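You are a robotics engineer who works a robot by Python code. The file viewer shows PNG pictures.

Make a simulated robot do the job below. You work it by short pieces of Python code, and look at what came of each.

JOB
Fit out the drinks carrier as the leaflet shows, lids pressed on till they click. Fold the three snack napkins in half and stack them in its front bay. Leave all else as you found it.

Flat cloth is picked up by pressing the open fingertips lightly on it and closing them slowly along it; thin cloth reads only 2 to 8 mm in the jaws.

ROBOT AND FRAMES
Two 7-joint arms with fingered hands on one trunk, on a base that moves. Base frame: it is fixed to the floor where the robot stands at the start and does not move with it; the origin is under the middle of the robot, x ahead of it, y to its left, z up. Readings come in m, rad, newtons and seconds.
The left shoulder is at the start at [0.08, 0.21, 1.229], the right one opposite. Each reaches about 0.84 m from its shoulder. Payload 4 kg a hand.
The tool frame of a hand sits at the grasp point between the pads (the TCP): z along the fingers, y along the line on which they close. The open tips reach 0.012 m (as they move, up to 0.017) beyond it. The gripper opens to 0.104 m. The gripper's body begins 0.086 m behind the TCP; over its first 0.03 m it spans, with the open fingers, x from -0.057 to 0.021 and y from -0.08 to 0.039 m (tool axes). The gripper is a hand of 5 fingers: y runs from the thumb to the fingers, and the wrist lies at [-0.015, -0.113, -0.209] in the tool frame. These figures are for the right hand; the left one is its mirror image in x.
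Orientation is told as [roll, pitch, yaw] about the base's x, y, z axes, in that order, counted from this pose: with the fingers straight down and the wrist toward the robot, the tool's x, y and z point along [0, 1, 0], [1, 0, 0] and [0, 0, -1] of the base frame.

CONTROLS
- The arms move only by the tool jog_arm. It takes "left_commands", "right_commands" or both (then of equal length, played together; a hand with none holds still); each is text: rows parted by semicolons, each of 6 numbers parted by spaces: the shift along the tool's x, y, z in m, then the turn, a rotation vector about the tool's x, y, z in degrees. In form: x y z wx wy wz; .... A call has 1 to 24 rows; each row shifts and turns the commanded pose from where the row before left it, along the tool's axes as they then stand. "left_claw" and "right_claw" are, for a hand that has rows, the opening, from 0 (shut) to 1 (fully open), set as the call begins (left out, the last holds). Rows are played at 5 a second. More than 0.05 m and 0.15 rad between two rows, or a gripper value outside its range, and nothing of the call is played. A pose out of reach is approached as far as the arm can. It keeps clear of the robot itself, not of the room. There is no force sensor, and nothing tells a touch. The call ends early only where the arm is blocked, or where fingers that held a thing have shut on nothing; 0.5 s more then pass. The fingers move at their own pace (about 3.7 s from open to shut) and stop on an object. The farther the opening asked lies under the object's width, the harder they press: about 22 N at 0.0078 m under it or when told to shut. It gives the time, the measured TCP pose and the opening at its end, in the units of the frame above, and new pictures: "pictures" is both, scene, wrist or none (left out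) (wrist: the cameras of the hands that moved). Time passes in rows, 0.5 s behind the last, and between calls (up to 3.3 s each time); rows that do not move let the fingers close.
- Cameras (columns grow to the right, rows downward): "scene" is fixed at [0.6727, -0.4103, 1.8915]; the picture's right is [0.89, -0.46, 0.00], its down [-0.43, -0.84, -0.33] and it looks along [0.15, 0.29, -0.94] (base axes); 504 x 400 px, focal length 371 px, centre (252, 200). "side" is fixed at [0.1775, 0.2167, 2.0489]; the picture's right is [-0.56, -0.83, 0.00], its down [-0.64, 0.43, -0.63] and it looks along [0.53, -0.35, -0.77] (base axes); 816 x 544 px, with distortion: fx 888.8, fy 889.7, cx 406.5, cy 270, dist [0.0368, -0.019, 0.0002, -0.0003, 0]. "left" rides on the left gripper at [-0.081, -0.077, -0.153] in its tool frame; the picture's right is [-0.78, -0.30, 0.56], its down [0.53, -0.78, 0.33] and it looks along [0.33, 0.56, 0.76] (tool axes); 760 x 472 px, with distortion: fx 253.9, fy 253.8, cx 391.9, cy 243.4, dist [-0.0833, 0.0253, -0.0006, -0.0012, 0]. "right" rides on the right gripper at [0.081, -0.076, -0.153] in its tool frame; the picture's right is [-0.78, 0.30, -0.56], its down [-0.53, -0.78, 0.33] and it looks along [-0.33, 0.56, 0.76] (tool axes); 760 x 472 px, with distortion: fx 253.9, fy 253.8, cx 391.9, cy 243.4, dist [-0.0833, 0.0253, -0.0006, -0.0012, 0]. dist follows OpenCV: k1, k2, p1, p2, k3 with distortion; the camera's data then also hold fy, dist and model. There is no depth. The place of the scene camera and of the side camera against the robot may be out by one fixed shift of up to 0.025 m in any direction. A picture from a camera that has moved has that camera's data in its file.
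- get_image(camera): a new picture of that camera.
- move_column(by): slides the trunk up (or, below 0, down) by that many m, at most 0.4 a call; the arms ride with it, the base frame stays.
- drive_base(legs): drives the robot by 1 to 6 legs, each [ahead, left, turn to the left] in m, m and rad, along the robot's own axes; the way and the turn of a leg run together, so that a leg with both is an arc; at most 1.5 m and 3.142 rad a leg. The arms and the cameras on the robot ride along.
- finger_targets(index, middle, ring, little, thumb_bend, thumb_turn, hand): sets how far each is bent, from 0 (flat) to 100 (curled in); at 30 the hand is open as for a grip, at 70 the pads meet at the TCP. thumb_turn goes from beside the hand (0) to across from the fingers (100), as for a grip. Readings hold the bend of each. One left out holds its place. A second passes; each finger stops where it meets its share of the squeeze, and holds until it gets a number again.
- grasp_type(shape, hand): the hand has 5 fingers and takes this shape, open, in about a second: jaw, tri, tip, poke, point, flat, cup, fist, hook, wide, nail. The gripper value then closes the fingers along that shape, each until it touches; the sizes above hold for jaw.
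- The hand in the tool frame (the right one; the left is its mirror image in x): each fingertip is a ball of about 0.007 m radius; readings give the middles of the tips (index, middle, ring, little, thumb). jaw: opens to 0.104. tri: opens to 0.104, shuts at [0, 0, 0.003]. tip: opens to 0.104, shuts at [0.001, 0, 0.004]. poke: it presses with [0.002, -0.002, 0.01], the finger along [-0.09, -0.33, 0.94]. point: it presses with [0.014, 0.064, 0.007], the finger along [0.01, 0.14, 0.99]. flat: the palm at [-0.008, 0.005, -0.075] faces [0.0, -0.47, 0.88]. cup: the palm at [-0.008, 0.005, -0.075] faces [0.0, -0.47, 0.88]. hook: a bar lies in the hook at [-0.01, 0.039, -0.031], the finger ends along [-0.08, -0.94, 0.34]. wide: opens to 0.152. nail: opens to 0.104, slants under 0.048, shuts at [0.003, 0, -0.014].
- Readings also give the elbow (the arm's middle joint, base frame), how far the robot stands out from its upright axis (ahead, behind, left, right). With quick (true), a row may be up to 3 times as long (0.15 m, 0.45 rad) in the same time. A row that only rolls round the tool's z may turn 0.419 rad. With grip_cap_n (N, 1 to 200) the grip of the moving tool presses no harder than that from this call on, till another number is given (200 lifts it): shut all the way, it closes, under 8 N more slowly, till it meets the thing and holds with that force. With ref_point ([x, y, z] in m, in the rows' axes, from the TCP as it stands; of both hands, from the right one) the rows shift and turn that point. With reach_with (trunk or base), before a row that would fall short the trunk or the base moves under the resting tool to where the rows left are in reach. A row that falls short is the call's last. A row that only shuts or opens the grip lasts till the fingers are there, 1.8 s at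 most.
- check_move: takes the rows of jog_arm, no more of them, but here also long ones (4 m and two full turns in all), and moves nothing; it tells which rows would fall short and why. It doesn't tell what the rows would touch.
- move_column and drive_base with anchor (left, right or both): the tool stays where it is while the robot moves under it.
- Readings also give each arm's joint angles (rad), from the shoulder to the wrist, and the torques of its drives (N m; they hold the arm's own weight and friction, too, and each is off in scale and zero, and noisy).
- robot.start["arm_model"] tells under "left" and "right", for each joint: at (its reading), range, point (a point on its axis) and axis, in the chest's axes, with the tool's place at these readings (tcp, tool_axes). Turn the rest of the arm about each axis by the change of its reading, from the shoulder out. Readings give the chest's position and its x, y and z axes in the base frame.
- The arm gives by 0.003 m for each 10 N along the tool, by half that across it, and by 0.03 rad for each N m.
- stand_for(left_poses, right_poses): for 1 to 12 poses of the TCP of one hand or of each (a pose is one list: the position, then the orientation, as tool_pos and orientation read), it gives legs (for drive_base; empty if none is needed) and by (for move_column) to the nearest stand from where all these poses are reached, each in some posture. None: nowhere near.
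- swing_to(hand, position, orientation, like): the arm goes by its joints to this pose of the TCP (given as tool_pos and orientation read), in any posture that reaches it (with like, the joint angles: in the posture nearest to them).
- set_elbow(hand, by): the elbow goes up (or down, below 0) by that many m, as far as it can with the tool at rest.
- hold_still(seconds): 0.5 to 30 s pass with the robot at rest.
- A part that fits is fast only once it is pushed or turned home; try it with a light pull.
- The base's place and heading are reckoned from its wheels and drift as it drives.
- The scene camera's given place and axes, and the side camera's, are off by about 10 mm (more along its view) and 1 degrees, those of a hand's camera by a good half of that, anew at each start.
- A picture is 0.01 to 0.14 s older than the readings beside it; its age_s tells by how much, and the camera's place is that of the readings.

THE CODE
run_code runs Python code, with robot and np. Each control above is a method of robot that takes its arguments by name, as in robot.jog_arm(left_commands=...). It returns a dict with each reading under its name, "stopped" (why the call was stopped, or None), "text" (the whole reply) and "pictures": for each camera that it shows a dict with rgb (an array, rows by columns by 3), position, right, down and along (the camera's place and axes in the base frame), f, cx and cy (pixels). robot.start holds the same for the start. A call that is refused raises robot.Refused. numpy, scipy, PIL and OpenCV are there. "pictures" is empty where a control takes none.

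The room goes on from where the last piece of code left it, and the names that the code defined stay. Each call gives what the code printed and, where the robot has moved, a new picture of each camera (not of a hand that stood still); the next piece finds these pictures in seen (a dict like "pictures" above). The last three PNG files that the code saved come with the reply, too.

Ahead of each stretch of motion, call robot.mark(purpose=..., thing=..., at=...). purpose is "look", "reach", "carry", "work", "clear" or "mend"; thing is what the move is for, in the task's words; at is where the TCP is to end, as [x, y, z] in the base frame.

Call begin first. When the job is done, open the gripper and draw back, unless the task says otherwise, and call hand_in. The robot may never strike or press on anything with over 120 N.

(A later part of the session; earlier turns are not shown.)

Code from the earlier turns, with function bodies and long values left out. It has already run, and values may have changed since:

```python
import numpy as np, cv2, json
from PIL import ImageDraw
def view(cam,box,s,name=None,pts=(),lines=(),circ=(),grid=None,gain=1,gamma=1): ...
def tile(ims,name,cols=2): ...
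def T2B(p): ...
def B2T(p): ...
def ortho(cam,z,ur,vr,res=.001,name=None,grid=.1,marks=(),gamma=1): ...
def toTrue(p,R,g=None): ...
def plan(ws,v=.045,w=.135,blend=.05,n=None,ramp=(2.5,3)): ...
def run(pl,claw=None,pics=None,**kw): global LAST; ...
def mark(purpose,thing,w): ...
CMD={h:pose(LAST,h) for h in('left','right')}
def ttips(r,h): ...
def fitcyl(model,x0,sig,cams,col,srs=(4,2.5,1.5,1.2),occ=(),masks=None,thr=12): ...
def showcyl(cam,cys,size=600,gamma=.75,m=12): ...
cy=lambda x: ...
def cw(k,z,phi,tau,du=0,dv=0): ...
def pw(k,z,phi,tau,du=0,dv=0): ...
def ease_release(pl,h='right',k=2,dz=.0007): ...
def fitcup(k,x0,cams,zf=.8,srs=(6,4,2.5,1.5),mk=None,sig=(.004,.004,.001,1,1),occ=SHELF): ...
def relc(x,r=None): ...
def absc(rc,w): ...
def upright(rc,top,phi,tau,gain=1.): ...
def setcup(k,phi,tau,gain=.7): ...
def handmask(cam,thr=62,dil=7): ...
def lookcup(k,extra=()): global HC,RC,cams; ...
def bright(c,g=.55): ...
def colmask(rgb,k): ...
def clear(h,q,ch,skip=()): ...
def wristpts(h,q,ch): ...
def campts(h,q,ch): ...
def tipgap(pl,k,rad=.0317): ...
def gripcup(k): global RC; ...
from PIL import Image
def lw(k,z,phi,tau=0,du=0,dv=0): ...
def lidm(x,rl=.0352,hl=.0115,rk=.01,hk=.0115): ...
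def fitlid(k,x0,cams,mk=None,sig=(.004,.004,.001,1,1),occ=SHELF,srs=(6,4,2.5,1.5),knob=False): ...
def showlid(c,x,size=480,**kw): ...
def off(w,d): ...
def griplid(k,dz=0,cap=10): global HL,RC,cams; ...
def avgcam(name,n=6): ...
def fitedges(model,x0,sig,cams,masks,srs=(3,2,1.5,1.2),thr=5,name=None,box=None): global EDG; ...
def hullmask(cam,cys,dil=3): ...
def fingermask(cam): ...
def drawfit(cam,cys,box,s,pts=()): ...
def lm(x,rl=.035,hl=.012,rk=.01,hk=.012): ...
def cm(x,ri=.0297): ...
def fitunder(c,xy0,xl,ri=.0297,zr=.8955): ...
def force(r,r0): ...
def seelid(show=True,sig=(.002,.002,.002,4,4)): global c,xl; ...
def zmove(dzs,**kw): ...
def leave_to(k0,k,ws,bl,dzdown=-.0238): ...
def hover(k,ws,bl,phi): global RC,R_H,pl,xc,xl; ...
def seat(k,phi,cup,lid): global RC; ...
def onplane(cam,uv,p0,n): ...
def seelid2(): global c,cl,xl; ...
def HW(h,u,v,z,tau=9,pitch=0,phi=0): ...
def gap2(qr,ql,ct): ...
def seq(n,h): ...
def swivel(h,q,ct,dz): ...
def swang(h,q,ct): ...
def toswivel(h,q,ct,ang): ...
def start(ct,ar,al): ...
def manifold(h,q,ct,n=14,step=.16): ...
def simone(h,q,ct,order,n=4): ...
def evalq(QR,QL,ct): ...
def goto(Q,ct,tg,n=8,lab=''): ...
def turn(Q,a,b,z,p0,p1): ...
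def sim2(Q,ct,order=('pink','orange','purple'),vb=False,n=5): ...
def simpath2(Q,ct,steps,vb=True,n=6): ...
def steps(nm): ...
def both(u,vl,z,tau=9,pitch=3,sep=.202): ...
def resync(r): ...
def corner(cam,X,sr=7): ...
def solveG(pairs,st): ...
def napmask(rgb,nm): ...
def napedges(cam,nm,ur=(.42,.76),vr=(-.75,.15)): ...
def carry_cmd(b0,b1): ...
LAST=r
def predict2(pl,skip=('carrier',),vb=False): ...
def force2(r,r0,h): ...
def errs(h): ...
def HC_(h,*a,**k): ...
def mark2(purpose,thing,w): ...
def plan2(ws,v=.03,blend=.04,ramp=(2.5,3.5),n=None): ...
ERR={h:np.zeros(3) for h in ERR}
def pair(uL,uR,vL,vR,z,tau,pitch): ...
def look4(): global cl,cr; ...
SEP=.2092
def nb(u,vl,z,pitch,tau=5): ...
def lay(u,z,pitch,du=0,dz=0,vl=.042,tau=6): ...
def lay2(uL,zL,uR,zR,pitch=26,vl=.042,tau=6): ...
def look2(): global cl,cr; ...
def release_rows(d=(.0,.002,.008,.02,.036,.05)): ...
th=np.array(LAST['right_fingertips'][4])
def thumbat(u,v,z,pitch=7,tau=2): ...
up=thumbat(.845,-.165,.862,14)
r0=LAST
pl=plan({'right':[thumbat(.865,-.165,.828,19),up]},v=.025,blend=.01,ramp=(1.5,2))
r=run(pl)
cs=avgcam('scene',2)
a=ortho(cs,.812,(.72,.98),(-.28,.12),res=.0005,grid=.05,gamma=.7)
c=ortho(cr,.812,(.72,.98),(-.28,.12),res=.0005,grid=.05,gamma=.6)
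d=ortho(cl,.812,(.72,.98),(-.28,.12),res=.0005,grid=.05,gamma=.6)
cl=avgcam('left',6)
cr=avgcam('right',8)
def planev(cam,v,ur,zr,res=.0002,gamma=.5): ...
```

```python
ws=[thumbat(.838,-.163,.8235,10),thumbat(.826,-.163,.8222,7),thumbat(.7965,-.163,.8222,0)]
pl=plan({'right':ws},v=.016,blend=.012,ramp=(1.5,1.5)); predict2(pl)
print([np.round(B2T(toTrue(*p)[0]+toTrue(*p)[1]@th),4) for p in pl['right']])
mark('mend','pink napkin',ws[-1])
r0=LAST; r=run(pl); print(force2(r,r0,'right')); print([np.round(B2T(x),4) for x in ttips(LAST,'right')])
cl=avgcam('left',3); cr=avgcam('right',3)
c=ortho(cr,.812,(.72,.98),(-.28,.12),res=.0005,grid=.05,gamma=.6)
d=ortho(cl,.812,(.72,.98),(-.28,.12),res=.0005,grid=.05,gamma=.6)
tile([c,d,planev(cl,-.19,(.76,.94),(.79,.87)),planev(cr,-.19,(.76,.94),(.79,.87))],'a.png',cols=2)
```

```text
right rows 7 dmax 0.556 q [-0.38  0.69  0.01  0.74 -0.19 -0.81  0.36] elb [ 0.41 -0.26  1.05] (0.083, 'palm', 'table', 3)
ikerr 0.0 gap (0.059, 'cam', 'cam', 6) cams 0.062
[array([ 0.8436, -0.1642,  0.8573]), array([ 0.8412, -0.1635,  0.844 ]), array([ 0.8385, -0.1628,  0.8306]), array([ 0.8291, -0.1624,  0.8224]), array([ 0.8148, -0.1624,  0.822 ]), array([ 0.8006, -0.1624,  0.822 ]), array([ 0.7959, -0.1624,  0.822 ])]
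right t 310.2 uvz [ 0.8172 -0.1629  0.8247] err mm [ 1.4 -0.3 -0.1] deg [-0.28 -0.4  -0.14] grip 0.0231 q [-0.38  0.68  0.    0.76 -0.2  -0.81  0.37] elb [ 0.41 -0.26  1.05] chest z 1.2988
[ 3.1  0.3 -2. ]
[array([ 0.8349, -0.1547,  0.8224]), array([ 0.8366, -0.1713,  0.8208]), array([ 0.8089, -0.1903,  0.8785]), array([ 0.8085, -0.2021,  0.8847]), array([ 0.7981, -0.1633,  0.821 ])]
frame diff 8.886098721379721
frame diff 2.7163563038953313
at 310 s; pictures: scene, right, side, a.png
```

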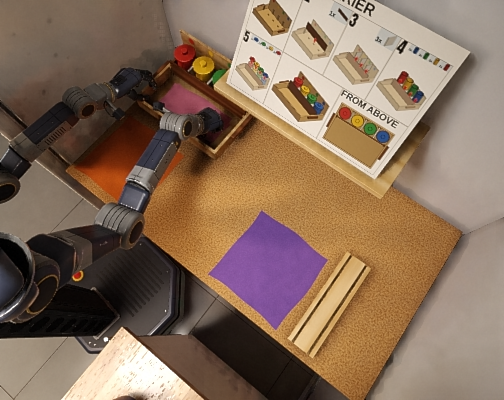

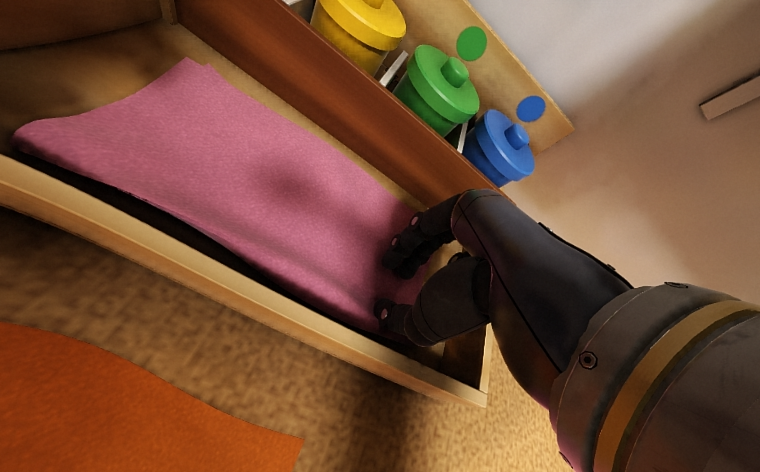

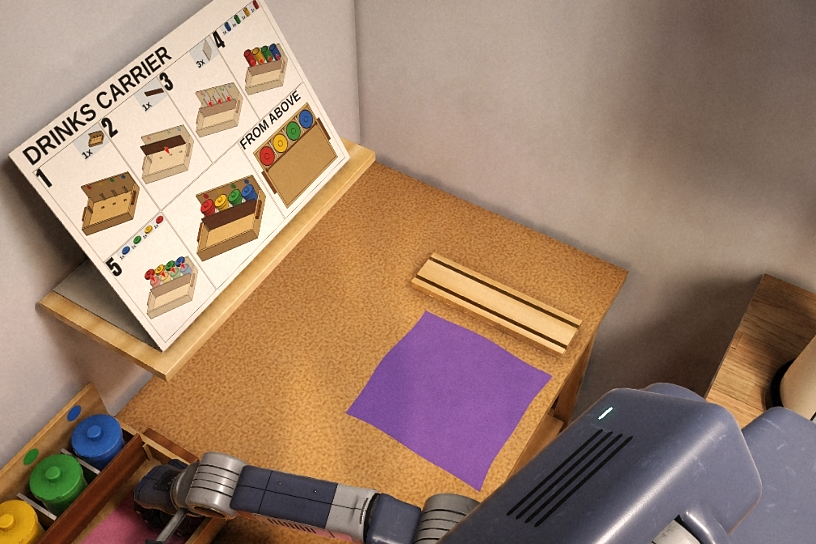

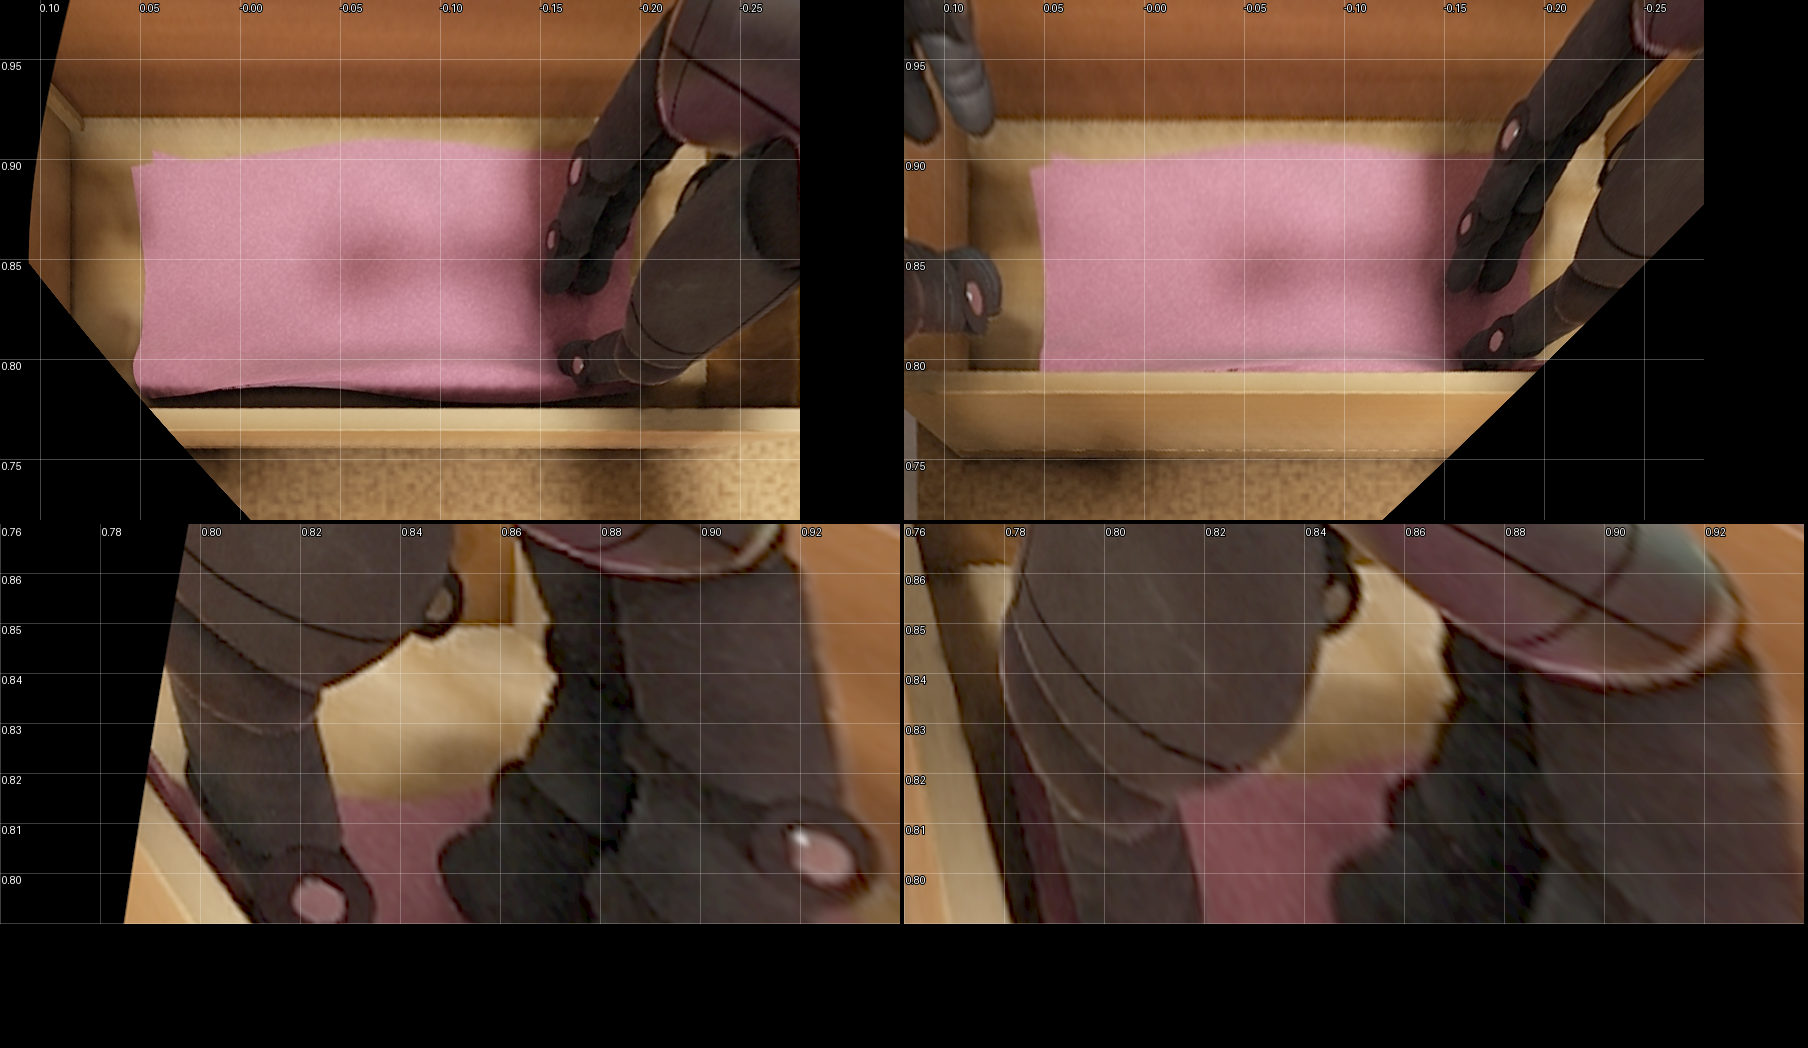

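```python
for h in ERR: print(h,np.round(errs(h),4),np.round(ERR[h],4))
print(SEP)
w0={'left':HW('left',.785,.05,.90,5,20),'right':HW('right',.815,-.163,.888,3,3)}
w1=pair(.70,.70,.068,-.142,.905,4,5)
w2=pair(.61,.605,.085,-.124,.885,4,1.3)
w3=pair(.588,.584,.085,-.124,.845,4,1.3)
pl=plan2([w0,w1,w2,w3],v=.04,blend=.05); predict2(pl,vb=True)
```

```text
left [ 0.0007 -0.0002  0.0013] [ 0.0007 -0.0005  0.0015]
right [-0.0014 -0.0003  0.0001] [-0.0008  0.0003 -0.0002]
0.2092
0 [0.789 0.047 0.895] [ 0.816 -0.163  0.832] 0.2199
1 [0.787 0.048 0.897] [ 0.814 -0.162  0.855] 0.2161
2 [0.767 0.053 0.902] [ 0.794 -0.159  0.885] 0.2138
3 [0.743 0.058 0.904] [ 0.759 -0.152  0.896] 0.2113
4 [0.72  0.063 0.904] [ 0.722 -0.146  0.9  ] 0.2087
5 [0.686 0.07  0.902] [ 0.685 -0.139  0.9  ] 0.2085
6 [0.652 0.076 0.896] [ 0.649 -0.132  0.894] 0.2083
7 [0.62  0.082 0.882] [ 0.615 -0.126  0.88 ] 0.208
8 [0.6   0.084 0.864] [ 0.595 -0.124  0.863] 0.2078
9 [0.591 0.084 0.851] [ 0.586 -0.123  0.849] 0.2078
10 [0.588 0.084 0.846] [ 0.583 -0.123  0.845] 0.2078
left rows 11 dmax 0.408 q [ 0.02 -0.34  0.09  1.94  0.09 -0.93  0.01] elb [0.17 0.12 1.02] (0.034, 'fore', 'cab', 9)
right rows 11 dmax 0.54 q [-0.62 -0.02 -0.11  1.69 -0.36 -1.1   0.71] elb [ 0.22 -0.32  1.  ] (0.045, 'elbow', 'counter', 10)
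ikerr 0.0 gap (0.008, 'cam', 'cam', 5) cams 0.013
at 310 s; pictures: none, as the robot has not moved
```

```python
w0={'left':HW('left',.785,.05,.90,5,20),'right':HW('right',.82,-.163,.888,3,3)}
w1=pair(.735,.735,.062,-.149,.907,4.5,6)
mark('reach','orange napkin',HW('right',.584,-.124,.8105,4,1.3))
pl=plan2([w0,w1],v=.04,blend=.04,ramp=(2,2)); predict2(pl)
r=run(pl)
cl=avgcam('left',3); cr=avgcam('right',3); cs=avgcam('scene',3)
tile([ortho(c,.812,(.72,.98),(-.28,.12),res=.0005,grid=.05,gamma=.6) for c in (cr,cl,cs)],'a.png',cols=2)
tile([ortho(c,.801,(.42,.76),(-.2,.15),res=.0006,grid=.05,gamma=.7) for c in (cr,cl,cs)],'b.png',cols=3)
```

```text
left rows 7 dmax 0.408 q [ 0.    0.17  0.07  1.69  0.02 -1.1   0.07] elb [0.32 0.1  1.  ] (0.044, 'elbow', 'cab', 6)
right rows 7 dmax 0.54 q [-0.46  0.38 -0.01  1.43 -0.21 -1.08  0.42] elb [ 0.33 -0.28  1.01] (0.081, 'link', 'shelf', 2)
ikerr 0.0 gap (0.012, 'cam', 'cam', 6) cams 0.016
left t 312.1 uvz [0.736  0.0618 0.9069] err mm [ 0.6  0.5 -1.6] deg [-0.17 -0.21  0.06] grip 0.024 q [ 0.    0.15  0.07  1.7   0.03 -1.09  0.06] elb [0.32 0.11 1.  ] chest z 1.2988
right t 312.1 uvz [ 0.7351 -0.1484  0.9067] err mm [ 0.7  0.1 -0.1] deg [ 0.06 -0.04 -0.06] grip 0.0231 q [-0.46  0.37 -0.01  1.43 -0.21 -1.08  0.42] elb [ 0.33 -0.28  1.01] chest z 1.2988
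frame diff 1.206879088611359
frame diff 5.266399977698484
frame diff 0.8209093915343916
at 312 s; pictures: scene, right, left, side, a.png, b.png
```

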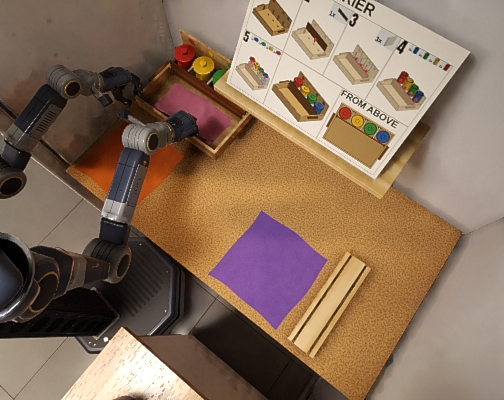

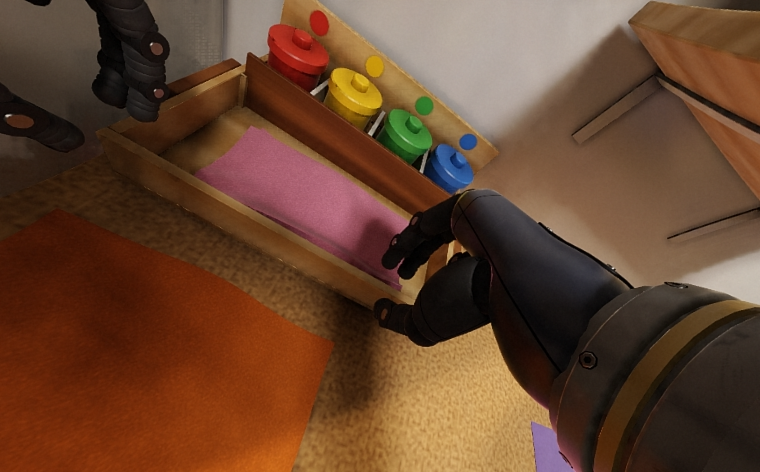

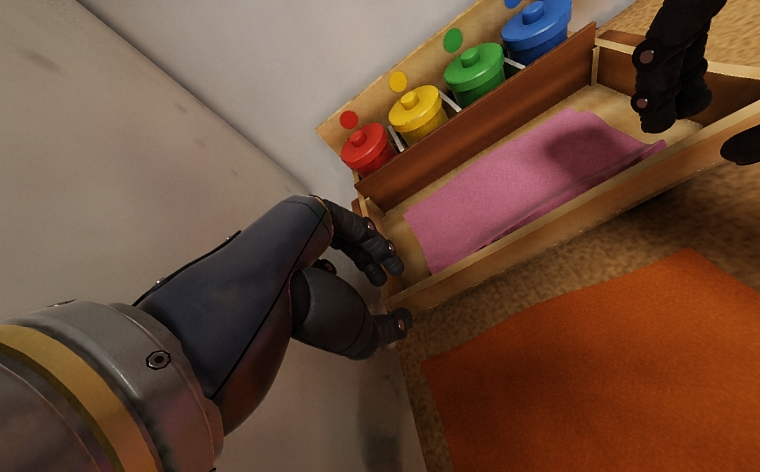

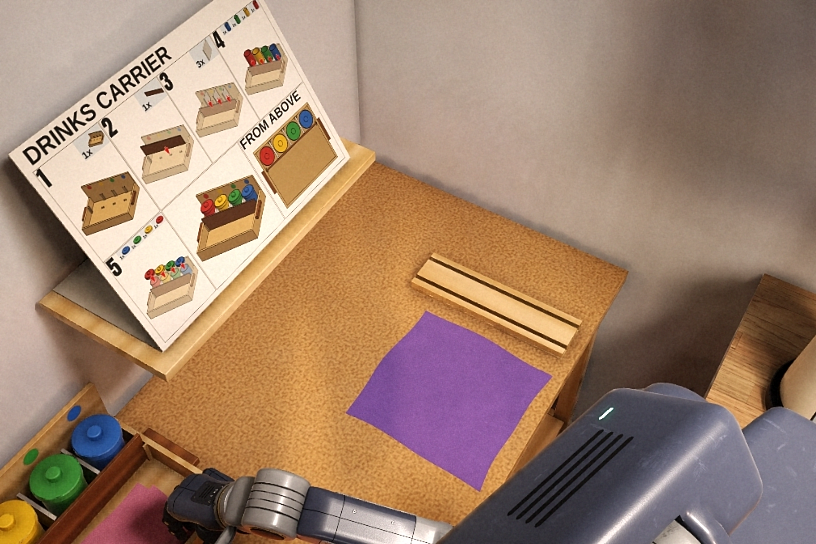

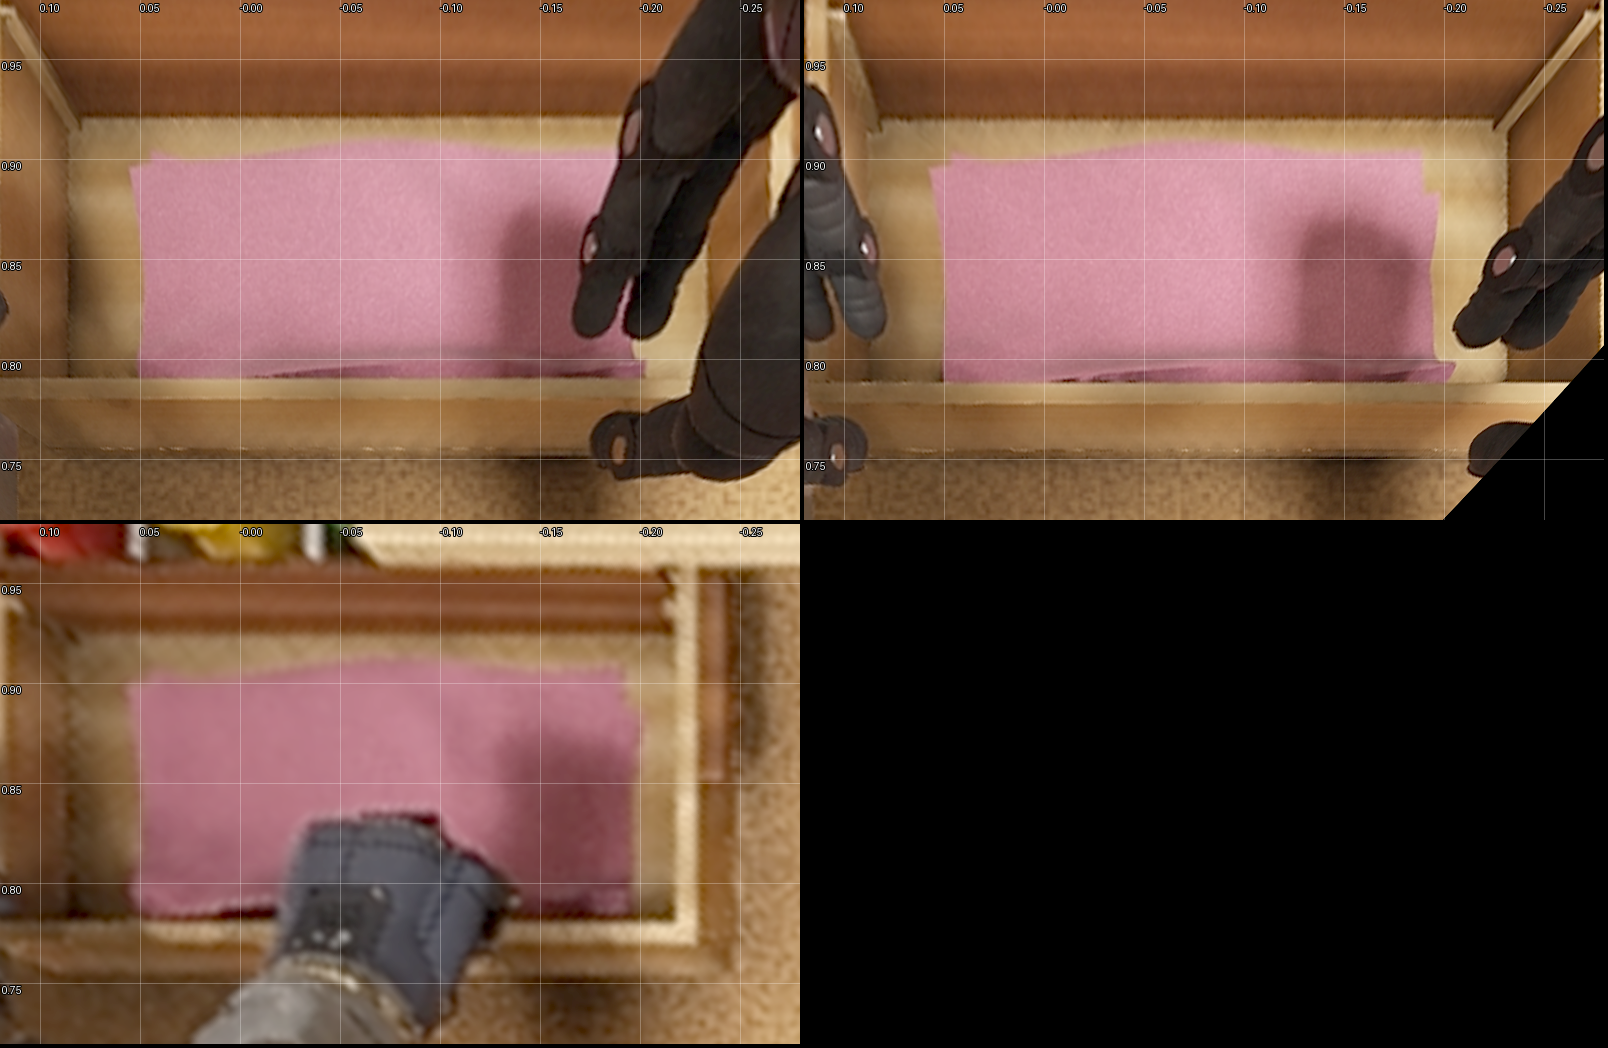

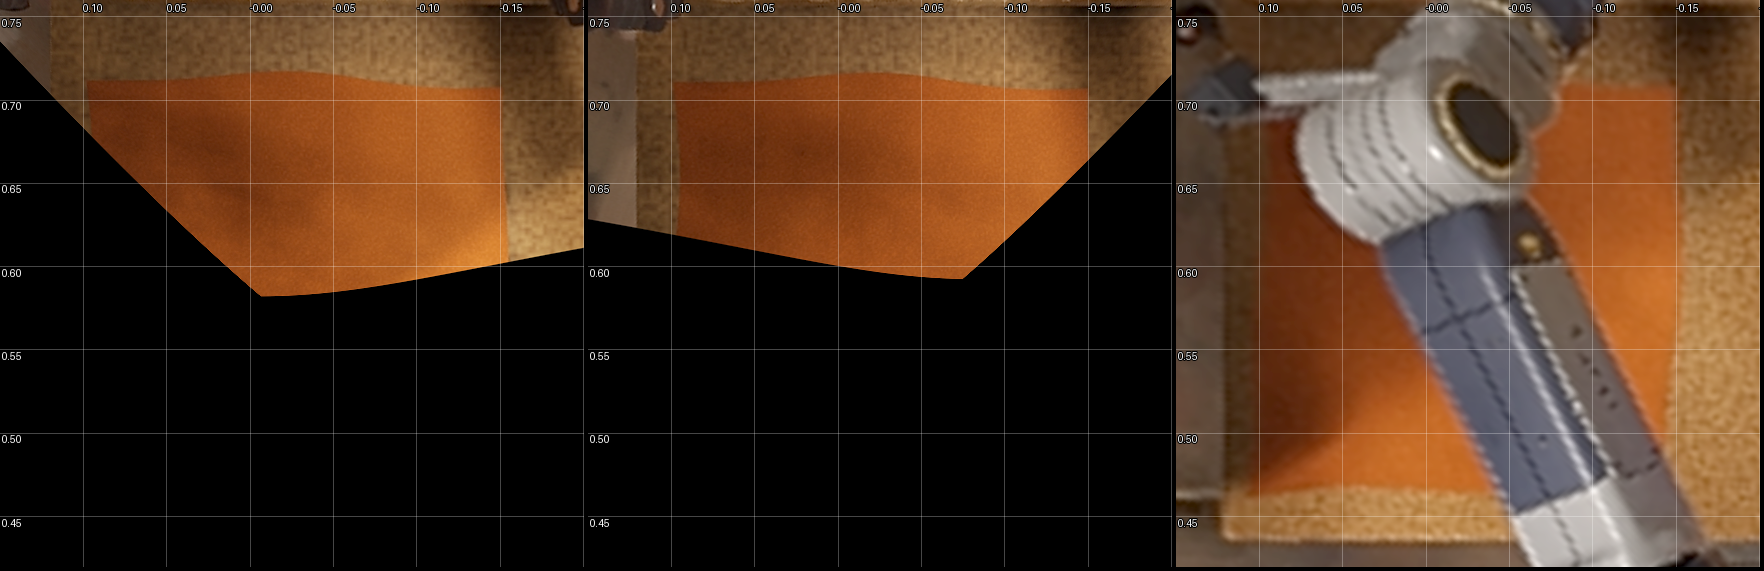

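```python
oL,oR=(.5865,.0795),(.5825,-.1305)
def op(z,pitch=1.3,tau=4): return pair(oL[0],oR[0],oL[1],oR[1],z,tau,pitch)
w2=pair(.62,.616,.078,-.133,.885,4.3,2)
pl=plan2([w2,op(.85),op(.822)],v=.035,blend=.05,ramp=(2,3)); predict2(pl)
r=run(pl,claw={'left':.62,'right':.62})
for h in ('left','right'): print(h,[np.round(B2T(x),4) for x in ttips(LAST,h)],np.round(errs(h),4))
look2()
tile([ortho(c,.801,(.42,.76),(-.2,.15),res=.0006,grid=.05,gamma=.7,marks=[oL,oR]) for c in (cr,cl,avgcam('scene',3))],'b.png',cols=3)
```

```text
left rows 9 dmax 0.364 q [ 0.01 -0.35  0.07  1.87  0.07 -0.85  0.03] elb [0.17 0.12 1.02] (0.038, 'fore', 'cab', 6)
right rows 9 dmax 0.423 q [-0.6  -0.04 -0.11  1.64 -0.37 -1.02  0.72] elb [ 0.22 -0.33  1.  ] (0.044, 'elbow', 'counter', 7)
ikerr 0.0 gap (0.009, 'cam', 'cam', 7) cams 0.014
left t 314.4 uvz [0.5869 0.0792 0.8222] err mm [-0.1  0.4 -1.3] deg [-0.01 -0.08  0.06] grip 0.0642 q [ 0.02 -0.36  0.07  1.87  0.08 -0.84  0.03] elb [0.17 0.12 1.02] chest z 1.2988
right t 314.4 uvz [ 0.5831 -0.1304  0.8208] err mm [ 1.2 -0.5 -1. ] deg [ 0.18 -0.31 -0.04] grip 0.0636 q [-0.59 -0.04 -0.12  1.63 -0.38 -1.01  0.73] elb [ 0.21 -0.33  1.  ] chest z 1.2988
left [array([0.6261, 0.0697, 0.8197]), array([0.6258, 0.0882, 0.8194]), array([0.5785, 0.1082, 0.8748]), array([0.578 , 0.1189, 0.8811]), array([0.5455, 0.0791, 0.8186])] [ 0.0002 -0.0003  0.0013]
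right [array([ 0.6224, -0.1223,  0.8187]), array([ 0.6223, -0.1391,  0.817 ]), array([ 0.5737, -0.1601,  0.8732]), array([ 0.5732, -0.1721,  0.8789]), array([ 0.5436, -0.1299,  0.8168])] [-0.0013 -0.0001  0.001 ]
frame diff 7.73071569283378
frame diff 1.5347216027356527
frame diff 0.8225297619047619
at 314 s; pictures: scene, right, left, side, e.png, b.png
```

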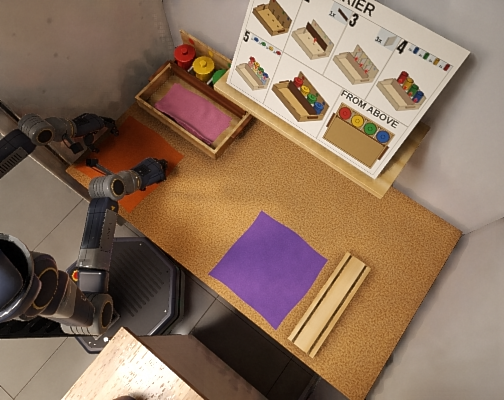

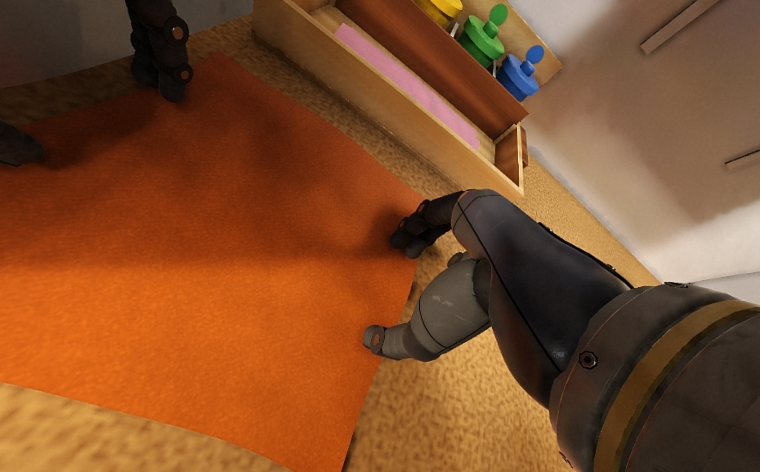

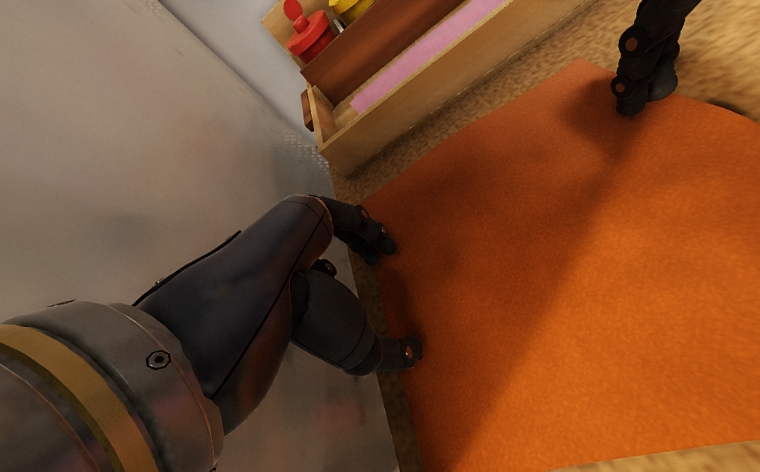

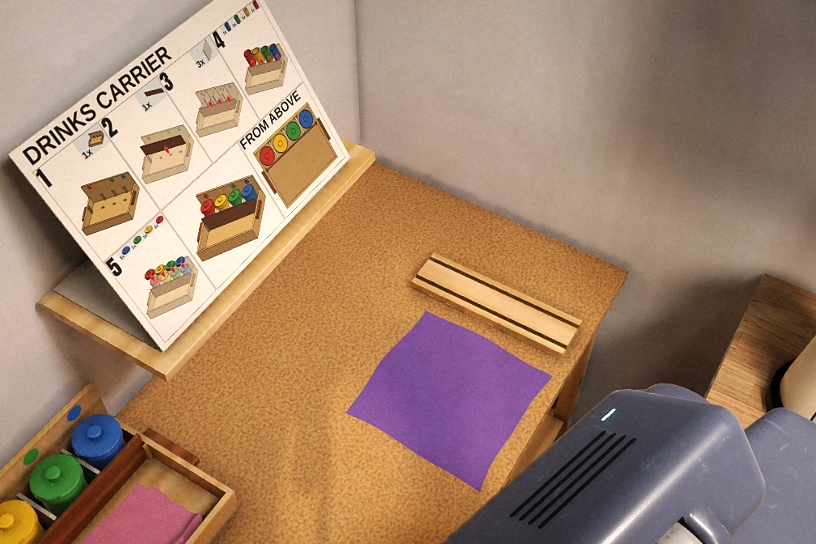

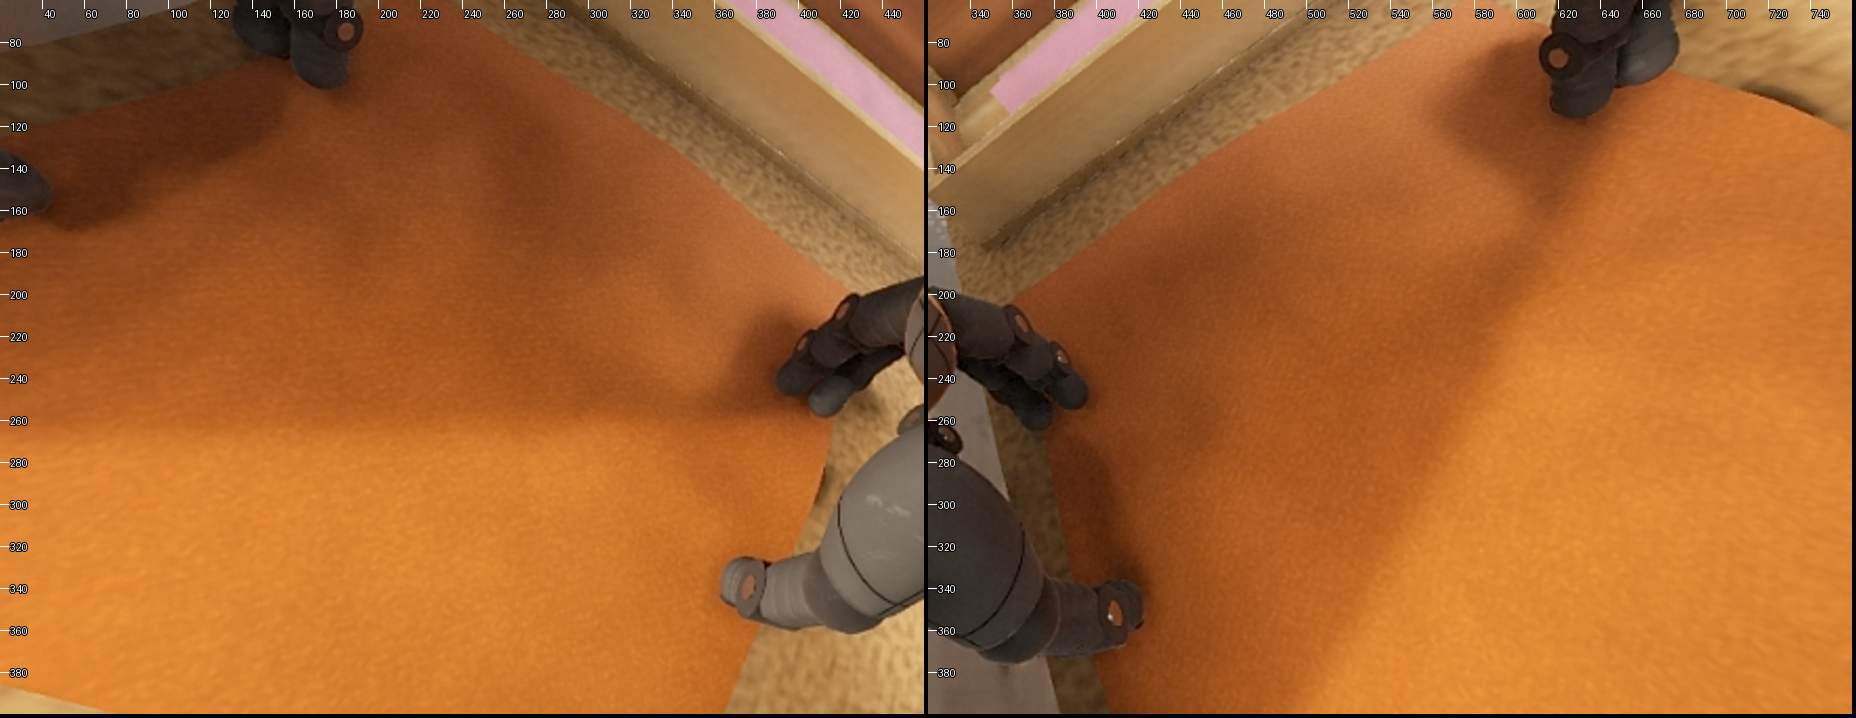

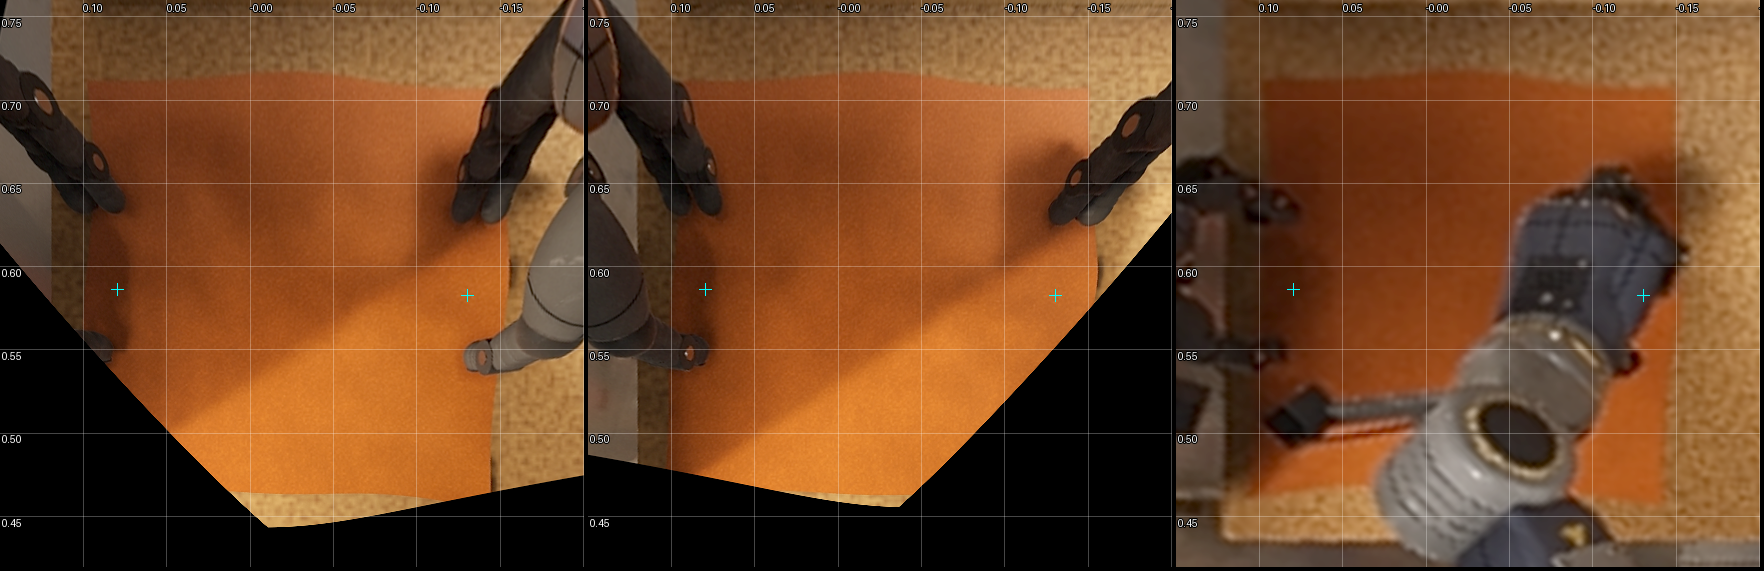

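```python
for h in ERR: ERR[h]=errs(h)
def op2(zL,zR,pL=.9,pR=1.5,tau=4): return {'left':HW('left',oL[0],oL[1],zL,tau,pL),'right':HW('right',oR[0],oR[1],zR,tau,pR)}
r0=LAST
pl=plan2([op2(.8095,.8100)],v=.007,ramp=(1,1.5)); r=run(pl)
for h in ('left','right'): print(h,[np.round(B2T(x),4) for x in ttips(LAST,h)][:2],np.round(B2T(ttips(LAST,h)[4]),4),force2(r,r0,h))
mark('work','orange napkin',HW('right',oR[0],oR[1],.81,4,1.5))
r=run({h:[CMD[h]]*7 for h in('left','right')},claw={'left':.2,'right':.2},grip_cap_n=14)
for h in ('left','right'): print(h,[np.round(B2T(x),4) for x in ttips(LAST,h)][:2],np.round(B2T(ttips(LAST,h)[4]),4),force2(r,r0,h))
look4()
tile([ortho(c,.801,(.42,.76),(-.2,.15),res=.0006,grid=.05,gamma=.7,marks=[oL,oR]) for c in (cr,cl,avgcam('scene',3))],'b.png',cols=3)
```

```text
left t 315.5 uvz [0.587  0.079  0.8124] err mm [ 0.4 -0.1  1.6] deg [-0.3  -0.08  0.08] grip 0.0645 q [ 0.02 -0.35  0.08  1.83  0.09 -0.82  0.02] elb [0.17 0.12 1.02] chest z 1.299
right t 315.5 uvz [ 0.5822 -0.1302  0.8123] err mm [ 1.  -0.2  1.3] deg [0.3  0.   0.09] grip 0.0634 q [-0.59 -0.05 -0.12  1.61 -0.38 -0.98  0.74] elb [ 0.21 -0.32  1.  ] chest z 1.299
left [array([0.6263, 0.0695, 0.8097]), array([0.6265, 0.0864, 0.8087])] [0.5456 0.0789 0.8091] [ 0.3  0.5 -5.1]
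right [array([ 0.6215, -0.1221,  0.8101]), array([ 0.6214, -0.1388,  0.8084])] [ 0.5427 -0.1298  0.8084] [ 3.7  0.5 -7.3]
left t 318.6 uvz [0.5886 0.0784 0.8124] err mm [ 2.  -0.7  1.6] deg [-0.3  -0.48  0.08] grip 0.0079 q [ 0.02 -0.35  0.07  1.83  0.09 -0.81  0.02] elb [0.17 0.12 1.02] chest z 1.2988
right t 318.6 uvz [ 0.5823 -0.1308  0.8116] err mm [ 1.  -0.8  0.6] deg [ 0.18 -0.22 -0.03] grip 0.013 q [-0.59 -0.05 -0.12  1.61 -0.39 -0.98  0.75] elb [ 0.21 -0.33  1.  ] chest z 1.2988
left [array([0.5905, 0.0699, 0.8094]), array([0.5961, 0.0876, 0.8091])] [0.5718 0.078  0.8091] [-2.4  1.7 -3.3]
right [array([ 0.5955, -0.123 ,  0.8089]), array([ 0.5939, -0.14  ,  0.8085])] [ 0.5697 -0.1295  0.8093] [ 1.   0.7 -4.6]
frame diff 5.4580740782039845
frame diff 6.220020257210824
frame diff 0.8223859126984127
at 319 s; pictures: scene, right, left, side, d.png, b.png
```

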